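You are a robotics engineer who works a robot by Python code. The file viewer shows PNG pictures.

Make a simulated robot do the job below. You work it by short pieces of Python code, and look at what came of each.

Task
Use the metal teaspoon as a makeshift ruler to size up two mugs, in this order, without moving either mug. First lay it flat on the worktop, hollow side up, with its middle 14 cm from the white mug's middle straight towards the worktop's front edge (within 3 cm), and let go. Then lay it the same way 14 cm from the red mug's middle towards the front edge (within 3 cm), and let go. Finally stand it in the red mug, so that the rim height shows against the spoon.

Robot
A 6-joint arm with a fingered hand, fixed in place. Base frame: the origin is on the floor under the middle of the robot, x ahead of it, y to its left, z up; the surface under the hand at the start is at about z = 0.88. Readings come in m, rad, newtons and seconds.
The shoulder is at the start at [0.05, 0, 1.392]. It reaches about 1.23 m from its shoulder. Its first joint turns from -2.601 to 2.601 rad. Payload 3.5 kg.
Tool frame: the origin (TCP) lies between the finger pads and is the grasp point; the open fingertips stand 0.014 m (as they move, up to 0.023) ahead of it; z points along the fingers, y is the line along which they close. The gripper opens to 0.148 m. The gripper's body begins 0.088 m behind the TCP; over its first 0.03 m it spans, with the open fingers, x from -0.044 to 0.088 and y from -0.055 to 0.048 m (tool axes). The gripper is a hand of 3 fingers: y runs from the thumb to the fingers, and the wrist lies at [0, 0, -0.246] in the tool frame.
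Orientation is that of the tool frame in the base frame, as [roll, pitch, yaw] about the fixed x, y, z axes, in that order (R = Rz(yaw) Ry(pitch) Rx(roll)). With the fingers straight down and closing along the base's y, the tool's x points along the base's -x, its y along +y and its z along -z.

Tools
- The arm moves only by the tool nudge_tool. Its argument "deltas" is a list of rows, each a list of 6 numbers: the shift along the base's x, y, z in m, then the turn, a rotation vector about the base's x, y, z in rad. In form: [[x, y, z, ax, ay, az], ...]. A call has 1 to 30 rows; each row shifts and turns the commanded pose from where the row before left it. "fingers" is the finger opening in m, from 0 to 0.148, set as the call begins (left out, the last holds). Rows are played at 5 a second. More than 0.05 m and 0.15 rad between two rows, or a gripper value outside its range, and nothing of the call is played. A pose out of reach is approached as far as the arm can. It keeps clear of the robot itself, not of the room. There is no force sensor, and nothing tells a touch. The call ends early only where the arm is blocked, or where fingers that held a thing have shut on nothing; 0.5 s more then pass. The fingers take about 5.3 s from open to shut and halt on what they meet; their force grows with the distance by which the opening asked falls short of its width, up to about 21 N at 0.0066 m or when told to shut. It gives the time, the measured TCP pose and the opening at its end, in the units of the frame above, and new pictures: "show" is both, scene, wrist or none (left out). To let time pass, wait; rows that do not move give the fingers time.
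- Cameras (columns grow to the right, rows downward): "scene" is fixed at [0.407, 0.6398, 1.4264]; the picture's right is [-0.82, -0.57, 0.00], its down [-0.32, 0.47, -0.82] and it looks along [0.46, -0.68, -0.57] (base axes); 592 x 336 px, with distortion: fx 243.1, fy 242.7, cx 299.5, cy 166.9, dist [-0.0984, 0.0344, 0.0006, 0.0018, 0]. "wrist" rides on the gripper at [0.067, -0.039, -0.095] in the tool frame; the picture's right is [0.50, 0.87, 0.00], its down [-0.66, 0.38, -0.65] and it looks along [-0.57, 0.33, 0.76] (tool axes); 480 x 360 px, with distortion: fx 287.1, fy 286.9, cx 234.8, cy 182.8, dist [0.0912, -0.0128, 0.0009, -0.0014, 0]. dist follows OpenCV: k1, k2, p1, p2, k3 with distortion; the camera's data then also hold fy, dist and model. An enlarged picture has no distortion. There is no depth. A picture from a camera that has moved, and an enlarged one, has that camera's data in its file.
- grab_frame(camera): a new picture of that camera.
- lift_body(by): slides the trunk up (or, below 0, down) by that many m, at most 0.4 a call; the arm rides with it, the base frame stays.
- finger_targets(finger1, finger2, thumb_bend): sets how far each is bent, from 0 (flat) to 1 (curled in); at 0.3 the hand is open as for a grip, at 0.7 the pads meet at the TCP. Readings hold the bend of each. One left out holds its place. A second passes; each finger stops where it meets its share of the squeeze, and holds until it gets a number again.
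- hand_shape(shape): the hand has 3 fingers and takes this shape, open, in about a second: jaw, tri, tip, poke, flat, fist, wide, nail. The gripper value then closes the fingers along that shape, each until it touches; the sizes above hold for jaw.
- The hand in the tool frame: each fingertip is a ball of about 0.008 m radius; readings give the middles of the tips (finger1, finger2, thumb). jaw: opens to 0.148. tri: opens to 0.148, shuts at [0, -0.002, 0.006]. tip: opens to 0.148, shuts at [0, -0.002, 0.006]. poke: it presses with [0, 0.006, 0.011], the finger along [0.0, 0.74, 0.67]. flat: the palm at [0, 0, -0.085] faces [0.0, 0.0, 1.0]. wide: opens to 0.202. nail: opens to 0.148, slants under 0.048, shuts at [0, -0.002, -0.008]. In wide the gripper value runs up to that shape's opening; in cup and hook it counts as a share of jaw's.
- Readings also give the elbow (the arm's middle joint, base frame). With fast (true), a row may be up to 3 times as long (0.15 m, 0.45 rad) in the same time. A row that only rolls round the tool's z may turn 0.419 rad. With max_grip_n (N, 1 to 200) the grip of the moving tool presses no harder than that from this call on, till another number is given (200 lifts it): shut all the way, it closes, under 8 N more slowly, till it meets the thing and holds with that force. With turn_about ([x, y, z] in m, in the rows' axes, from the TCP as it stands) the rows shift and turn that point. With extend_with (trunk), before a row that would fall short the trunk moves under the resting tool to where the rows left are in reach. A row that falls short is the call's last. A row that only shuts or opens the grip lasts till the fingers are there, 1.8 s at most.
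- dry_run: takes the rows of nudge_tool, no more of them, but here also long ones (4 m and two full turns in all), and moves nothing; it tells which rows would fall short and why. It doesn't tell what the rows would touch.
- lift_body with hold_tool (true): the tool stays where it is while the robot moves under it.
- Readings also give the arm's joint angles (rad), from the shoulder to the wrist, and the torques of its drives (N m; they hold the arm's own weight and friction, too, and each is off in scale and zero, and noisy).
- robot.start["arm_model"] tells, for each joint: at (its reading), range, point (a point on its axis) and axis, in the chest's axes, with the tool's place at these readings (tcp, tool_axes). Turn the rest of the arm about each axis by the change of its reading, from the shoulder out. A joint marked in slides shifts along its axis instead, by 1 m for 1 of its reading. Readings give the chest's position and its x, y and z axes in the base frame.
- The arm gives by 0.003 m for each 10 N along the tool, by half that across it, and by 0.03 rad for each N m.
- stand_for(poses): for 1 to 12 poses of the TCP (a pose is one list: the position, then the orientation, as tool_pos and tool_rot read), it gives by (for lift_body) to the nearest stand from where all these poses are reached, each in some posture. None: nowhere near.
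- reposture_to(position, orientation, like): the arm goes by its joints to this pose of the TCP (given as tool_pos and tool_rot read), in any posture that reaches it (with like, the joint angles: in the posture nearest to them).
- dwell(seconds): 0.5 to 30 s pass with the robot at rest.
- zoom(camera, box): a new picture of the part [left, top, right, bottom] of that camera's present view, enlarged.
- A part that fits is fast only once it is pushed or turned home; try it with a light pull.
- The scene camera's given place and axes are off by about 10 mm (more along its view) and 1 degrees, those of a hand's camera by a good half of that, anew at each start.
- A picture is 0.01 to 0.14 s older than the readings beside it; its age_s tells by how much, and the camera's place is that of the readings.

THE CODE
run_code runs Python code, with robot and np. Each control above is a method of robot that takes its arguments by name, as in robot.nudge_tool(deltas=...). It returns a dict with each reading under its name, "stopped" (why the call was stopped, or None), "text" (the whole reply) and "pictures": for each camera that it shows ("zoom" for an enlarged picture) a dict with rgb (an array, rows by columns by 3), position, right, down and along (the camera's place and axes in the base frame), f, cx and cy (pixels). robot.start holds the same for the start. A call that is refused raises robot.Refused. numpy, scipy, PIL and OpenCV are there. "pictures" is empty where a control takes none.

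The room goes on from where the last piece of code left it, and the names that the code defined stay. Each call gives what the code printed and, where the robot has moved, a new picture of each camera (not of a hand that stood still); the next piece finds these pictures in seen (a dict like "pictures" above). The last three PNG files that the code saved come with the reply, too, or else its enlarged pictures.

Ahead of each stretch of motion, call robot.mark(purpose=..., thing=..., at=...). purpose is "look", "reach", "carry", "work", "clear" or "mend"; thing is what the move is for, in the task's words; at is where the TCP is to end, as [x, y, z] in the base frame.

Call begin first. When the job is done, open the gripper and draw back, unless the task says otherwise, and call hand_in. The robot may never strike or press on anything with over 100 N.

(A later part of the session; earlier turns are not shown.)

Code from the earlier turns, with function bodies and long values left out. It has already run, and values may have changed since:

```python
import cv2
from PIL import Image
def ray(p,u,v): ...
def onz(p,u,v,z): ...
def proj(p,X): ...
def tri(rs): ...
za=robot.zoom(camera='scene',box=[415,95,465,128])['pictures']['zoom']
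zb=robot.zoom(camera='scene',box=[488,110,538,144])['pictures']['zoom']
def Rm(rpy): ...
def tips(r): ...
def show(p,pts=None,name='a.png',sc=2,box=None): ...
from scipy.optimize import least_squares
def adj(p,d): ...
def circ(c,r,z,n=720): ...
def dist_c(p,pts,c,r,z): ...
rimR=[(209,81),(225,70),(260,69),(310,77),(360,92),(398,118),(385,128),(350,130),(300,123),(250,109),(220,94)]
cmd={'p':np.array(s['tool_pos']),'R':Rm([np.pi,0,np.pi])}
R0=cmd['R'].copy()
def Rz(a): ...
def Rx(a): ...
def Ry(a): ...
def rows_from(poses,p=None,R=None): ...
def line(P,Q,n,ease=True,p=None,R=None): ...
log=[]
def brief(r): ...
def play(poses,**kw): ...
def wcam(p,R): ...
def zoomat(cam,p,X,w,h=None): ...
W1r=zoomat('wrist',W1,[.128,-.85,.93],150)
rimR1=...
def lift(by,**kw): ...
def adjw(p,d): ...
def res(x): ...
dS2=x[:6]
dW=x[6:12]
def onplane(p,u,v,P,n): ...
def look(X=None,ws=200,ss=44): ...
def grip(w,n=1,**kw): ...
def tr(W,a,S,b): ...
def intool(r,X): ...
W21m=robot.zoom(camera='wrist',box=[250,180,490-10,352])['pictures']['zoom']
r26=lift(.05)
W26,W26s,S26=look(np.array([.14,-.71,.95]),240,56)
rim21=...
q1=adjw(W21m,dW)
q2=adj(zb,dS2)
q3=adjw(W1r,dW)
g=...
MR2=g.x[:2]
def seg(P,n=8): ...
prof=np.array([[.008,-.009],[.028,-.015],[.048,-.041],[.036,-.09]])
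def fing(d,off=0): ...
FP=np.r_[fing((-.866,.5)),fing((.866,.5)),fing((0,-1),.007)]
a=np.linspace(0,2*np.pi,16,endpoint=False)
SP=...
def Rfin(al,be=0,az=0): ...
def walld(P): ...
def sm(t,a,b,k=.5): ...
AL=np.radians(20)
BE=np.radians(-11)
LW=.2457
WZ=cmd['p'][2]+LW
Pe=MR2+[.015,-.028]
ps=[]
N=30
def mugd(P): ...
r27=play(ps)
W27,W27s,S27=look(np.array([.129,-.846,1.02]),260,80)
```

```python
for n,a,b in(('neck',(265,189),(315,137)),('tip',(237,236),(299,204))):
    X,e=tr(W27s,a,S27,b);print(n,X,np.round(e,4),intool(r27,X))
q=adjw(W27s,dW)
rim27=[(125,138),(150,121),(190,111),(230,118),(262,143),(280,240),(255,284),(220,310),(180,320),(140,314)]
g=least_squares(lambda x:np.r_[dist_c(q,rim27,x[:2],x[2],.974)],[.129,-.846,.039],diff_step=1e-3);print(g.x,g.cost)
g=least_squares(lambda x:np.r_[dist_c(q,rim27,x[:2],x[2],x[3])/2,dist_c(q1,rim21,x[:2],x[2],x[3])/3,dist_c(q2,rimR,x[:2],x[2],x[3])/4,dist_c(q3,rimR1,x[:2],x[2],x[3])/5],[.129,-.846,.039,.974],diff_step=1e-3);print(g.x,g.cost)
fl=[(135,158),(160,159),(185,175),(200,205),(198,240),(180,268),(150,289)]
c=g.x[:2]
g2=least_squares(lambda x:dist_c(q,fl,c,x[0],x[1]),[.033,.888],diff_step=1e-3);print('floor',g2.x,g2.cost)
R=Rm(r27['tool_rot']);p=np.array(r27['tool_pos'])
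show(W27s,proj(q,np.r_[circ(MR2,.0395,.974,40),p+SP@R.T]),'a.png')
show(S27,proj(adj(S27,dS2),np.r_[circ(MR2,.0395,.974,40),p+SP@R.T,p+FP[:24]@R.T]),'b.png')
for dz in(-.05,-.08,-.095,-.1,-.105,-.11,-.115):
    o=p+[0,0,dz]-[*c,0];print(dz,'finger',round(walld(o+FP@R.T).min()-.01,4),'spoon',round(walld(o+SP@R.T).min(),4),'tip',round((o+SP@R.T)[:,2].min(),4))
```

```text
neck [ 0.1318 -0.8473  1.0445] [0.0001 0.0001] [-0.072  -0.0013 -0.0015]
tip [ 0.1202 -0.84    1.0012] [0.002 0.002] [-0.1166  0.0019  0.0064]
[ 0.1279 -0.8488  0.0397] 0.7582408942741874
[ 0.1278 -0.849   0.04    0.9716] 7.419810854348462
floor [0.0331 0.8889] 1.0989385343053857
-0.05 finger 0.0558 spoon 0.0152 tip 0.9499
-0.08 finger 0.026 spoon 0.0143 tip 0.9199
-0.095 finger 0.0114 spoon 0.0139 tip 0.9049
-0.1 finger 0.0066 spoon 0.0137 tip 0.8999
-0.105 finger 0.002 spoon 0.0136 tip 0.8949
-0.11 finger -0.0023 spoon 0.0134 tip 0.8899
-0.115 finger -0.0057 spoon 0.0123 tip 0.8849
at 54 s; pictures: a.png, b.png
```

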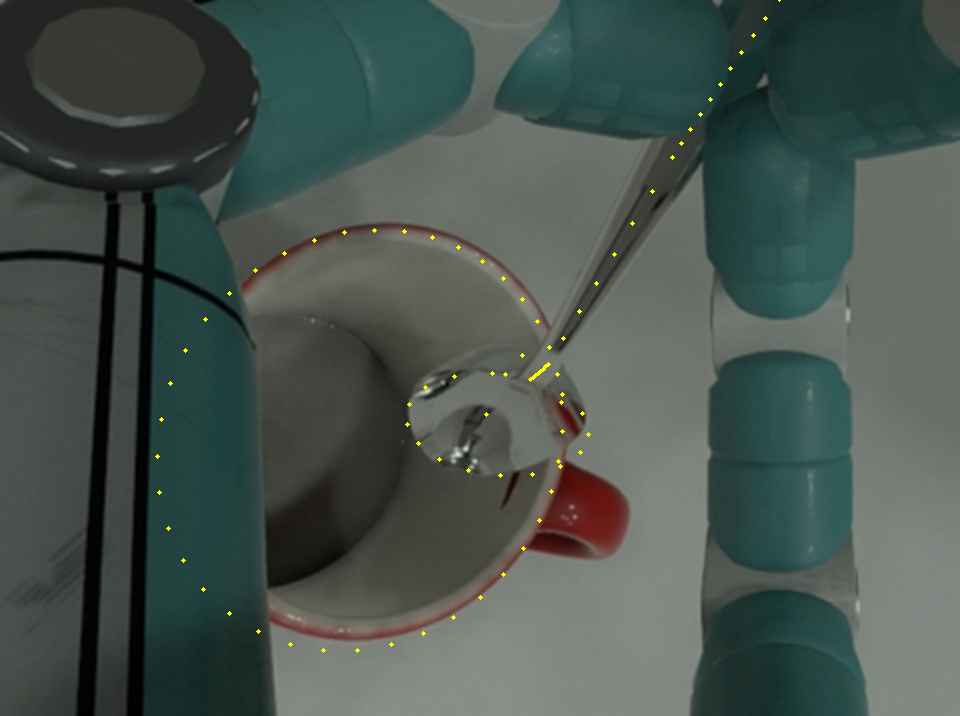

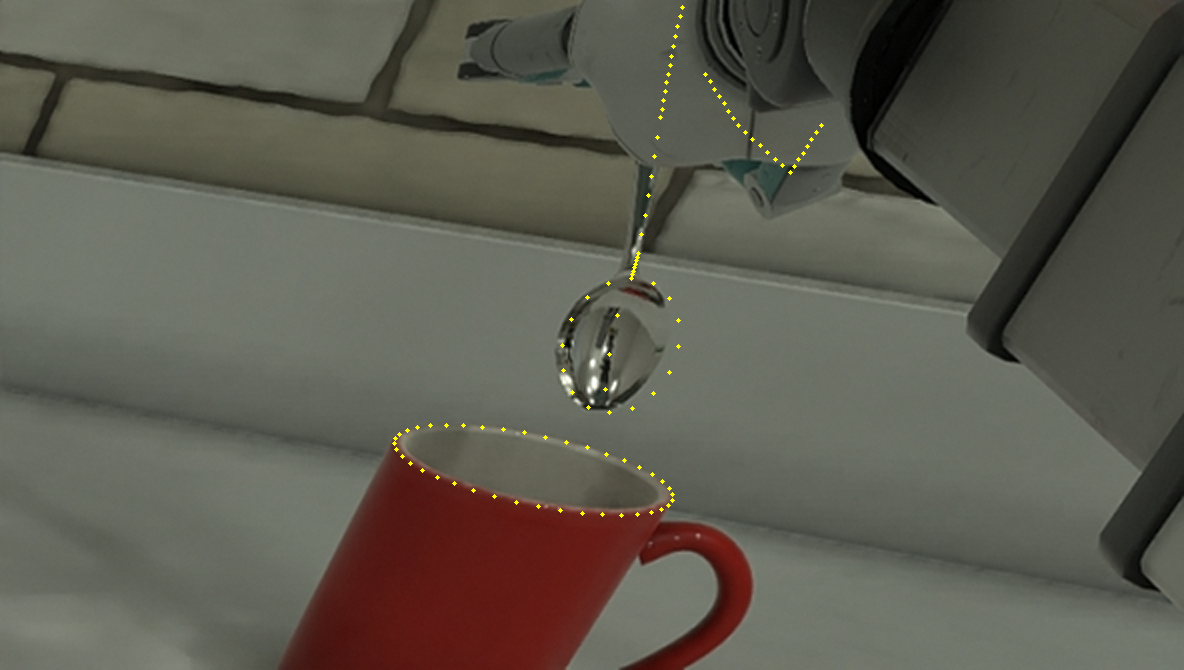

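```python
c=np.array([.1283,-.8482]);rad=np.full(len(FP),.0105);rad[[7,8]]=.012;rad[[15,16]]=.0135
for dx,dy in((0,0),(.002,-.004),(.003,-.006),(.003,-.008)):
  for dz in(-.097,-.1,-.103,-.106):
    o=p+[dx,dy,dz]-[*c,0];print(dx,dy,dz,'finger',round((walld(o+FP@R.T)-rad).min(),4),'spoon',round(walld(o+SP@R.T).min(),4),'tip',round((o+SP@R.T)[:,2].min(),4))
```

```text
0 0 -0.097 finger 0.0061 spoon 0.0135 tip 0.9029
0 0 -0.1 finger 0.0032 spoon 0.0134 tip 0.8999
0 0 -0.103 finger 0.0004 spoon 0.0134 tip 0.8969
0 0 -0.106 finger -0.0022 spoon 0.0133 tip 0.8939
0.002 -0.004 -0.097 finger 0.0078 spoon 0.0161 tip 0.9029
0.002 -0.004 -0.1 finger 0.0052 spoon 0.0148 tip 0.8999
0.002 -0.004 -0.103 finger 0.0027 spoon 0.0137 tip 0.8969
0.002 -0.004 -0.106 finger 0.0004 spoon 0.012 tip 0.8939
0.003 -0.006 -0.097 finger 0.0089 spoon 0.0145 tip 0.9029
0.003 -0.006 -0.1 finger 0.0065 spoon 0.0128 tip 0.8999
0.003 -0.006 -0.103 finger 0.0042 spoon 0.0116 tip 0.8969
0.003 -0.006 -0.106 finger 0.0021 spoon 0.0102 tip 0.8939
0.003 -0.008 -0.097 finger 0.0099 spoon 0.013 tip 0.9029
0.003 -0.008 -0.1 finger 0.0075 spoon 0.0114 tip 0.8999
0.003 -0.008 -0.103 finger 0.0053 spoon 0.0101 tip 0.8969
0.003 -0.008 -0.106 finger 0.0033 spoon 0.0089 tip 0.8939
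at 54 s; pictures: none, as the robot has not moved
```

```python
Pn=cmd['p']+[.003,-.009,0]
robot.mark(purpose='carry',thing='metal teaspoon',at=[float(Pn[0]),float(Pn[1]),1.008])
r28=play(line(Pn,cmd['R'],2))
r29=lift(-.101)
W29,W29s,S29=look(np.array([.129,-.848,.98]),300,50)
R=Rm(r29['tool_rot']);p=np.array(r29['tool_pos']);o=p-[*c,0]
print('finger',round((walld(o+FP@R.T)-rad).min(),4),'spoon',round(walld(o+SP@R.T).min(),4),'tip',round((o+SP@R.T)[:,2].min(),4))
```

```text
stopped None; t 54.5; tool_pos [0.1468, -0.8816, 1.1108]; tool_rot [2.664, -1.172, -1.061]; finger_gap 0.0078; bend [0.74, 0.74, 0.59]; fingertips [[0.0071, 0.0044, -0.0084], [-0.0079, 0.0045, -0.0079], [-0.0002, -0.0148, -0.0093]]; joint angles [1.422, 0.0, 0.108, 0.112, -0.384, -0.379, 1.791]; joint torques [-0.37, -0.02, -0.53, -0.4, -0.16, 0.82, 0.04]; chest position [-0.0005, 0.0002, 1.1954]; 
cmd [ 0.1472 -0.8838  1.1102]
stopped None; t 56.2; tool_pos [0.1476, -0.8826, 1.0085]; tool_rot [2.662, -1.174, -1.059]; finger_gap 0.0078; bend [0.74, 0.74, 0.59]; fingertips [[0.0071, 0.0044, -0.0084], [-0.0079, 0.0045, -0.0079], [-0.0002, -0.0148, -0.0093]]; joint angles [1.422, 0.0, 0.108, 0.112, -0.386, -0.379, 1.792]; joint torques [-0.08, -0.02, -0.17, 0.23, -0.04, 0.77, -0.02]; chest position [-0.0005, -0.0002, 1.0933]; 
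cmd [ 0.1472 -0.8838  1.0092]
finger 0.0071 spoon 0.009 tip 0.8978
at 56 s; pictures: scene, wrist, 159_zoom.png, 160_zoom.png
```

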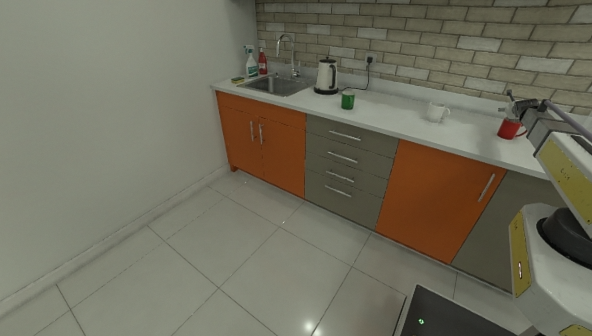

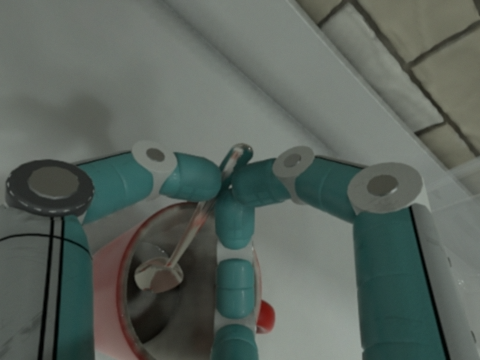

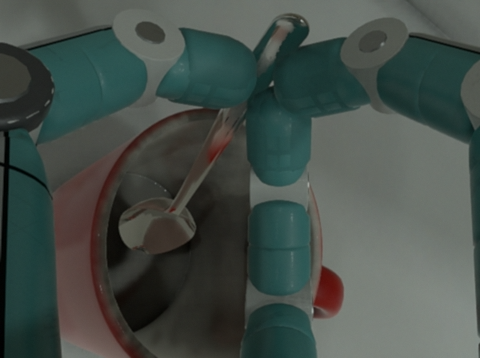

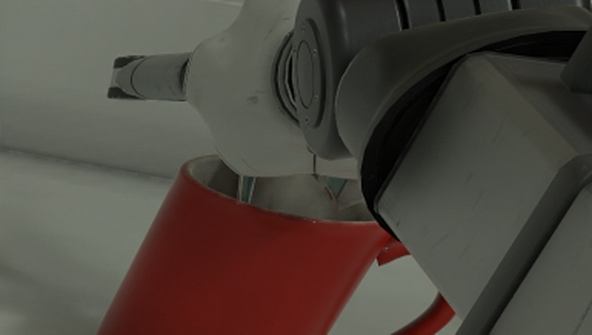

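```python
r30=lift(-.003)
robot.mark(purpose='clear',thing='metal teaspoon',at=[float(Pn[0]),float(Pn[1]),1.1])
r31=robot.finger_targets(thumb_bend=.46);log.append(r31);brief(r31)
W31,W31s,S31=look(np.array([.129,-.848,.98]),300,50)
```

```text
stopped None; t 56.8; tool_pos [0.1464, -0.8823, 1.0064]; tool_rot [2.665, -1.171, -1.062]; finger_gap 0.0078; bend [0.74, 0.74, 0.59]; fingertips [[0.0071, 0.0044, -0.0084], [-0.0079, 0.0045, -0.0079], [-0.0002, -0.0148, -0.0093]]; joint angles [1.422, 0.0, 0.108, 0.112, -0.382, -0.38, 1.789]; joint torques [0.4, -0.01, 0.01, 0.15, -0.04, 0.78, -0.01]; chest position [0.0002, -0.0005, 1.0906]; 
cmd [ 0.1472 -0.8838  1.0062]
stopped None; t 58.0; tool_pos [0.1463, -0.8822, 1.0065]; tool_rot [2.666, -1.172, -1.062]; finger_gap 0.0184; bend [0.75, 0.75, 0.53]; fingertips [[0.0067, 0.0032, -0.0085], [-0.0069, 0.003, -0.0094], [0.0002, -0.03, -0.0028]]; joint angles [1.422, 0.0, 0.108, 0.112, -0.382, -0.382, 1.789]; joint torques [-0.01, -0.01, 0.21, -0.27, -0.11, 0.81, 0.03]; chest position [0.0002, -0.0004, 1.0908];
at 58 s; pictures: scene, wrist, 165_zoom.png, 166_zoom.png
```

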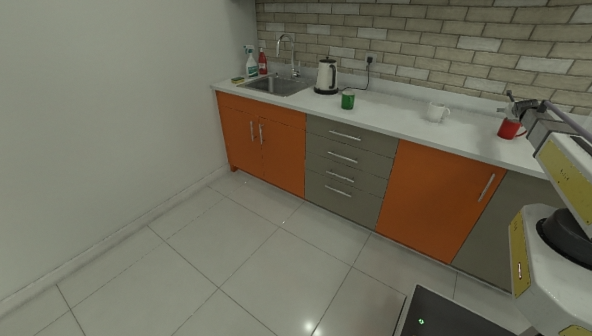

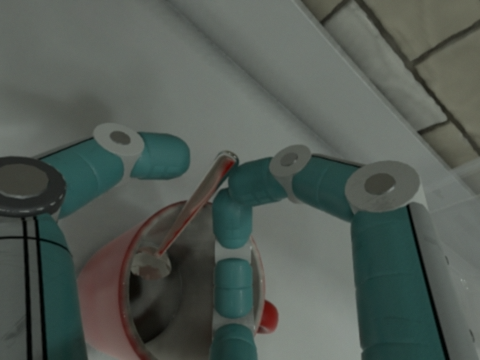

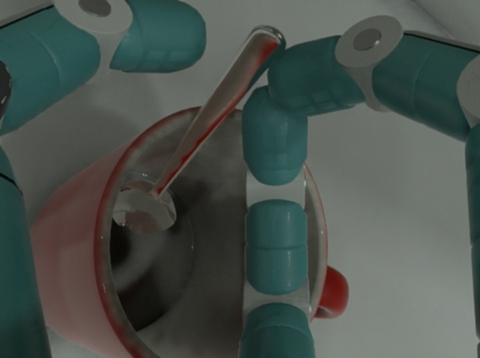

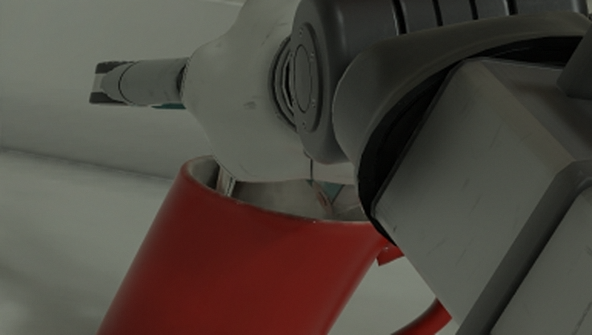

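```python
robot.mark(purpose='clear',thing='metal teaspoon',at=[.125,-.74,1.146])
r32=lift(.14)
W32=robot.grab_frame(camera='wrist')['pictures']['wrist']
ps=line([.125,-.74,cmd['p'][2]],cmd['R'],10)
d=robot.dry_run(deltas=rows_from(ps))['text'];print(d)
W32s=zoomat('wrist',W32,[.135,-.86,.97],200)
```

```text
stopped None; t 59.9; tool_pos [0.1481, -0.8809, 1.1459]; tool_rot [2.665, -1.173, -1.062]; finger_gap 0.0268; bend [0.75, 0.75, 0.43]; fingertips [[0.0067, 0.0032, -0.0085], [-0.0069, 0.003, -0.0094], [-0.0001, -0.0396, -0.0028]]; joint angles [1.422, 0.0, 0.108, 0.112, -0.384, -0.38, 1.792]; joint torques [0.32, -0.02, 0.04, -0.14, -0.06, 0.8, -0.01]; chest position [0.0002, 0.0012, 1.2304]; 
cmd [ 0.1472 -0.8838  1.1462]
every row is in reach
fingertips at the last pose, as now bent (base frame): [[0.123, -0.732, 1.157], [0.121, -0.727, 1.144], [0.163, -0.733, 1.141]]
at 60 s; pictures: scene, wrist, 171_zoom.png
```

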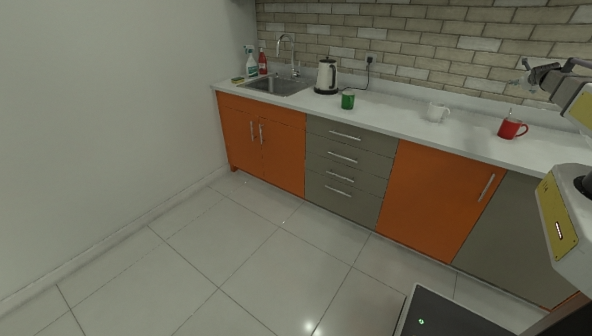

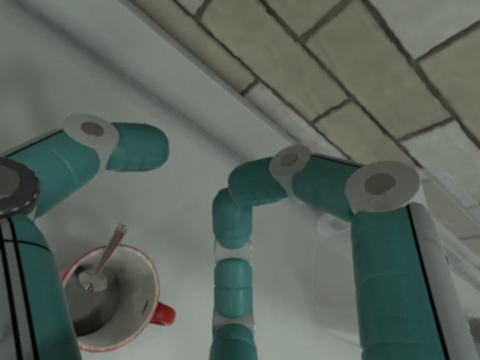

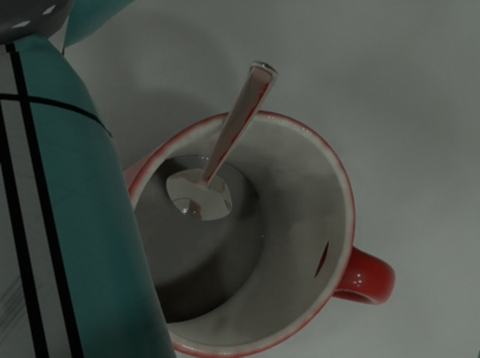

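```python
r33=play(ps,fingers=.148)
za2=robot.zoom(camera='scene',box=[415,95,465,128])['pictures']['zoom']
zb2=robot.zoom(camera='scene',box=[488,110,538,144])['pictures']['zoom']
zz=robot.zoom(camera='scene',box=[478,100,552,144])['pictures']['zoom']
h=min(x['rgb'].shape[0] for x in(za,za2,zb,zb2))
Image.fromarray(np.vstack([np.hstack([za['rgb'][:h],za2['rgb'][:h]]),np.hstack([zb['rgb'][:h],zb2['rgb'][:h]])])).save('a.png')
show(zz,None,'b.png',1)
for A,B,bx in((za,za2,(140,110,400,290)),(zb,zb2,(120,125,460,295))):
    a=cv2.cvtColor(A['rgb'],cv2.COLOR_RGB2GRAY)[bx[1]:bx[3],bx[0]:bx[2]];b=cv2.cvtColor(B['rgb'],cv2.COLOR_RGB2GRAY)
    m=cv2.minMaxLoc(cv2.matchTemplate(b,a,cv2.TM_CCOEFF_NORMED));print('shift px',np.array(m[3])-bx[:2],round(m[1],3))
```

```text
stopped None; t 62.4; tool_pos [0.1238, -0.7368, 1.1464]; tool_rot [2.66, -1.176, -1.055]; finger_gap 0.1478; bend [0.3, 0.3, 0.3]; fingertips [[0.0712, 0.0408, 0.0063], [-0.0712, 0.0411, 0.0065], [0.0002, -0.0819, 0.0064]]; joint angles [1.424, 0.0, 0.035, 0.038, -0.384, -0.377, 1.791]; joint torques [0.08, -0.01, -0.11, -0.11, -0.1, 0.75, 0.02]; chest position [-0.0001, -0.0011, 1.2293]; 
cmd [ 0.125  -0.74    1.1462]
shift px [0 0] 0.956
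shift px [0 0] 0.998
at 62 s; pictures: scene, wrist, a.png, b.png
```

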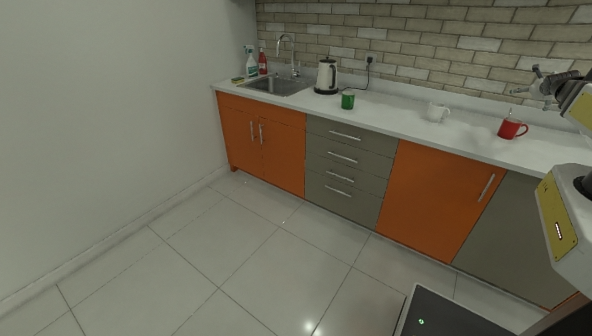

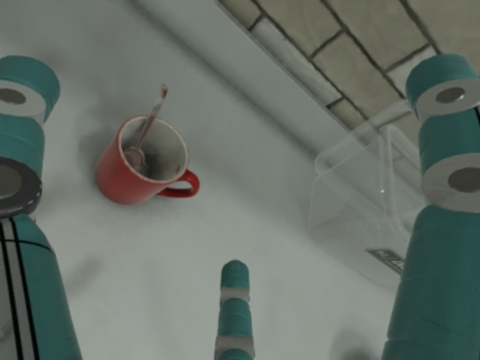

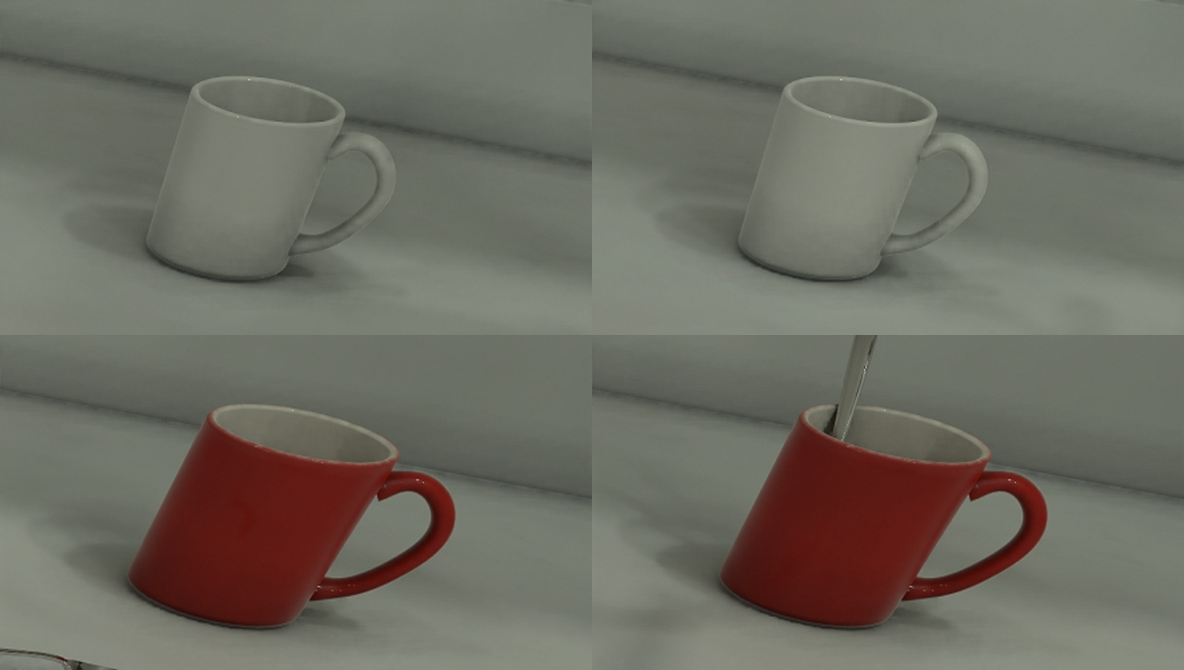

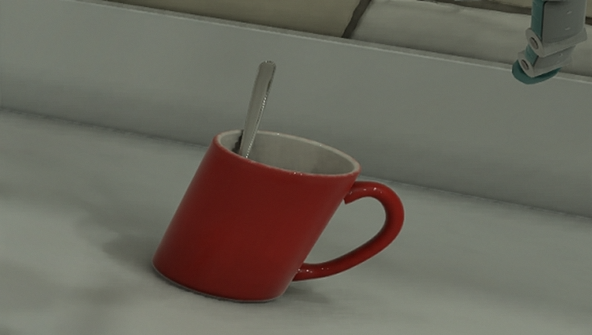

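Request:
hand_in()

```text
Handed in.
```

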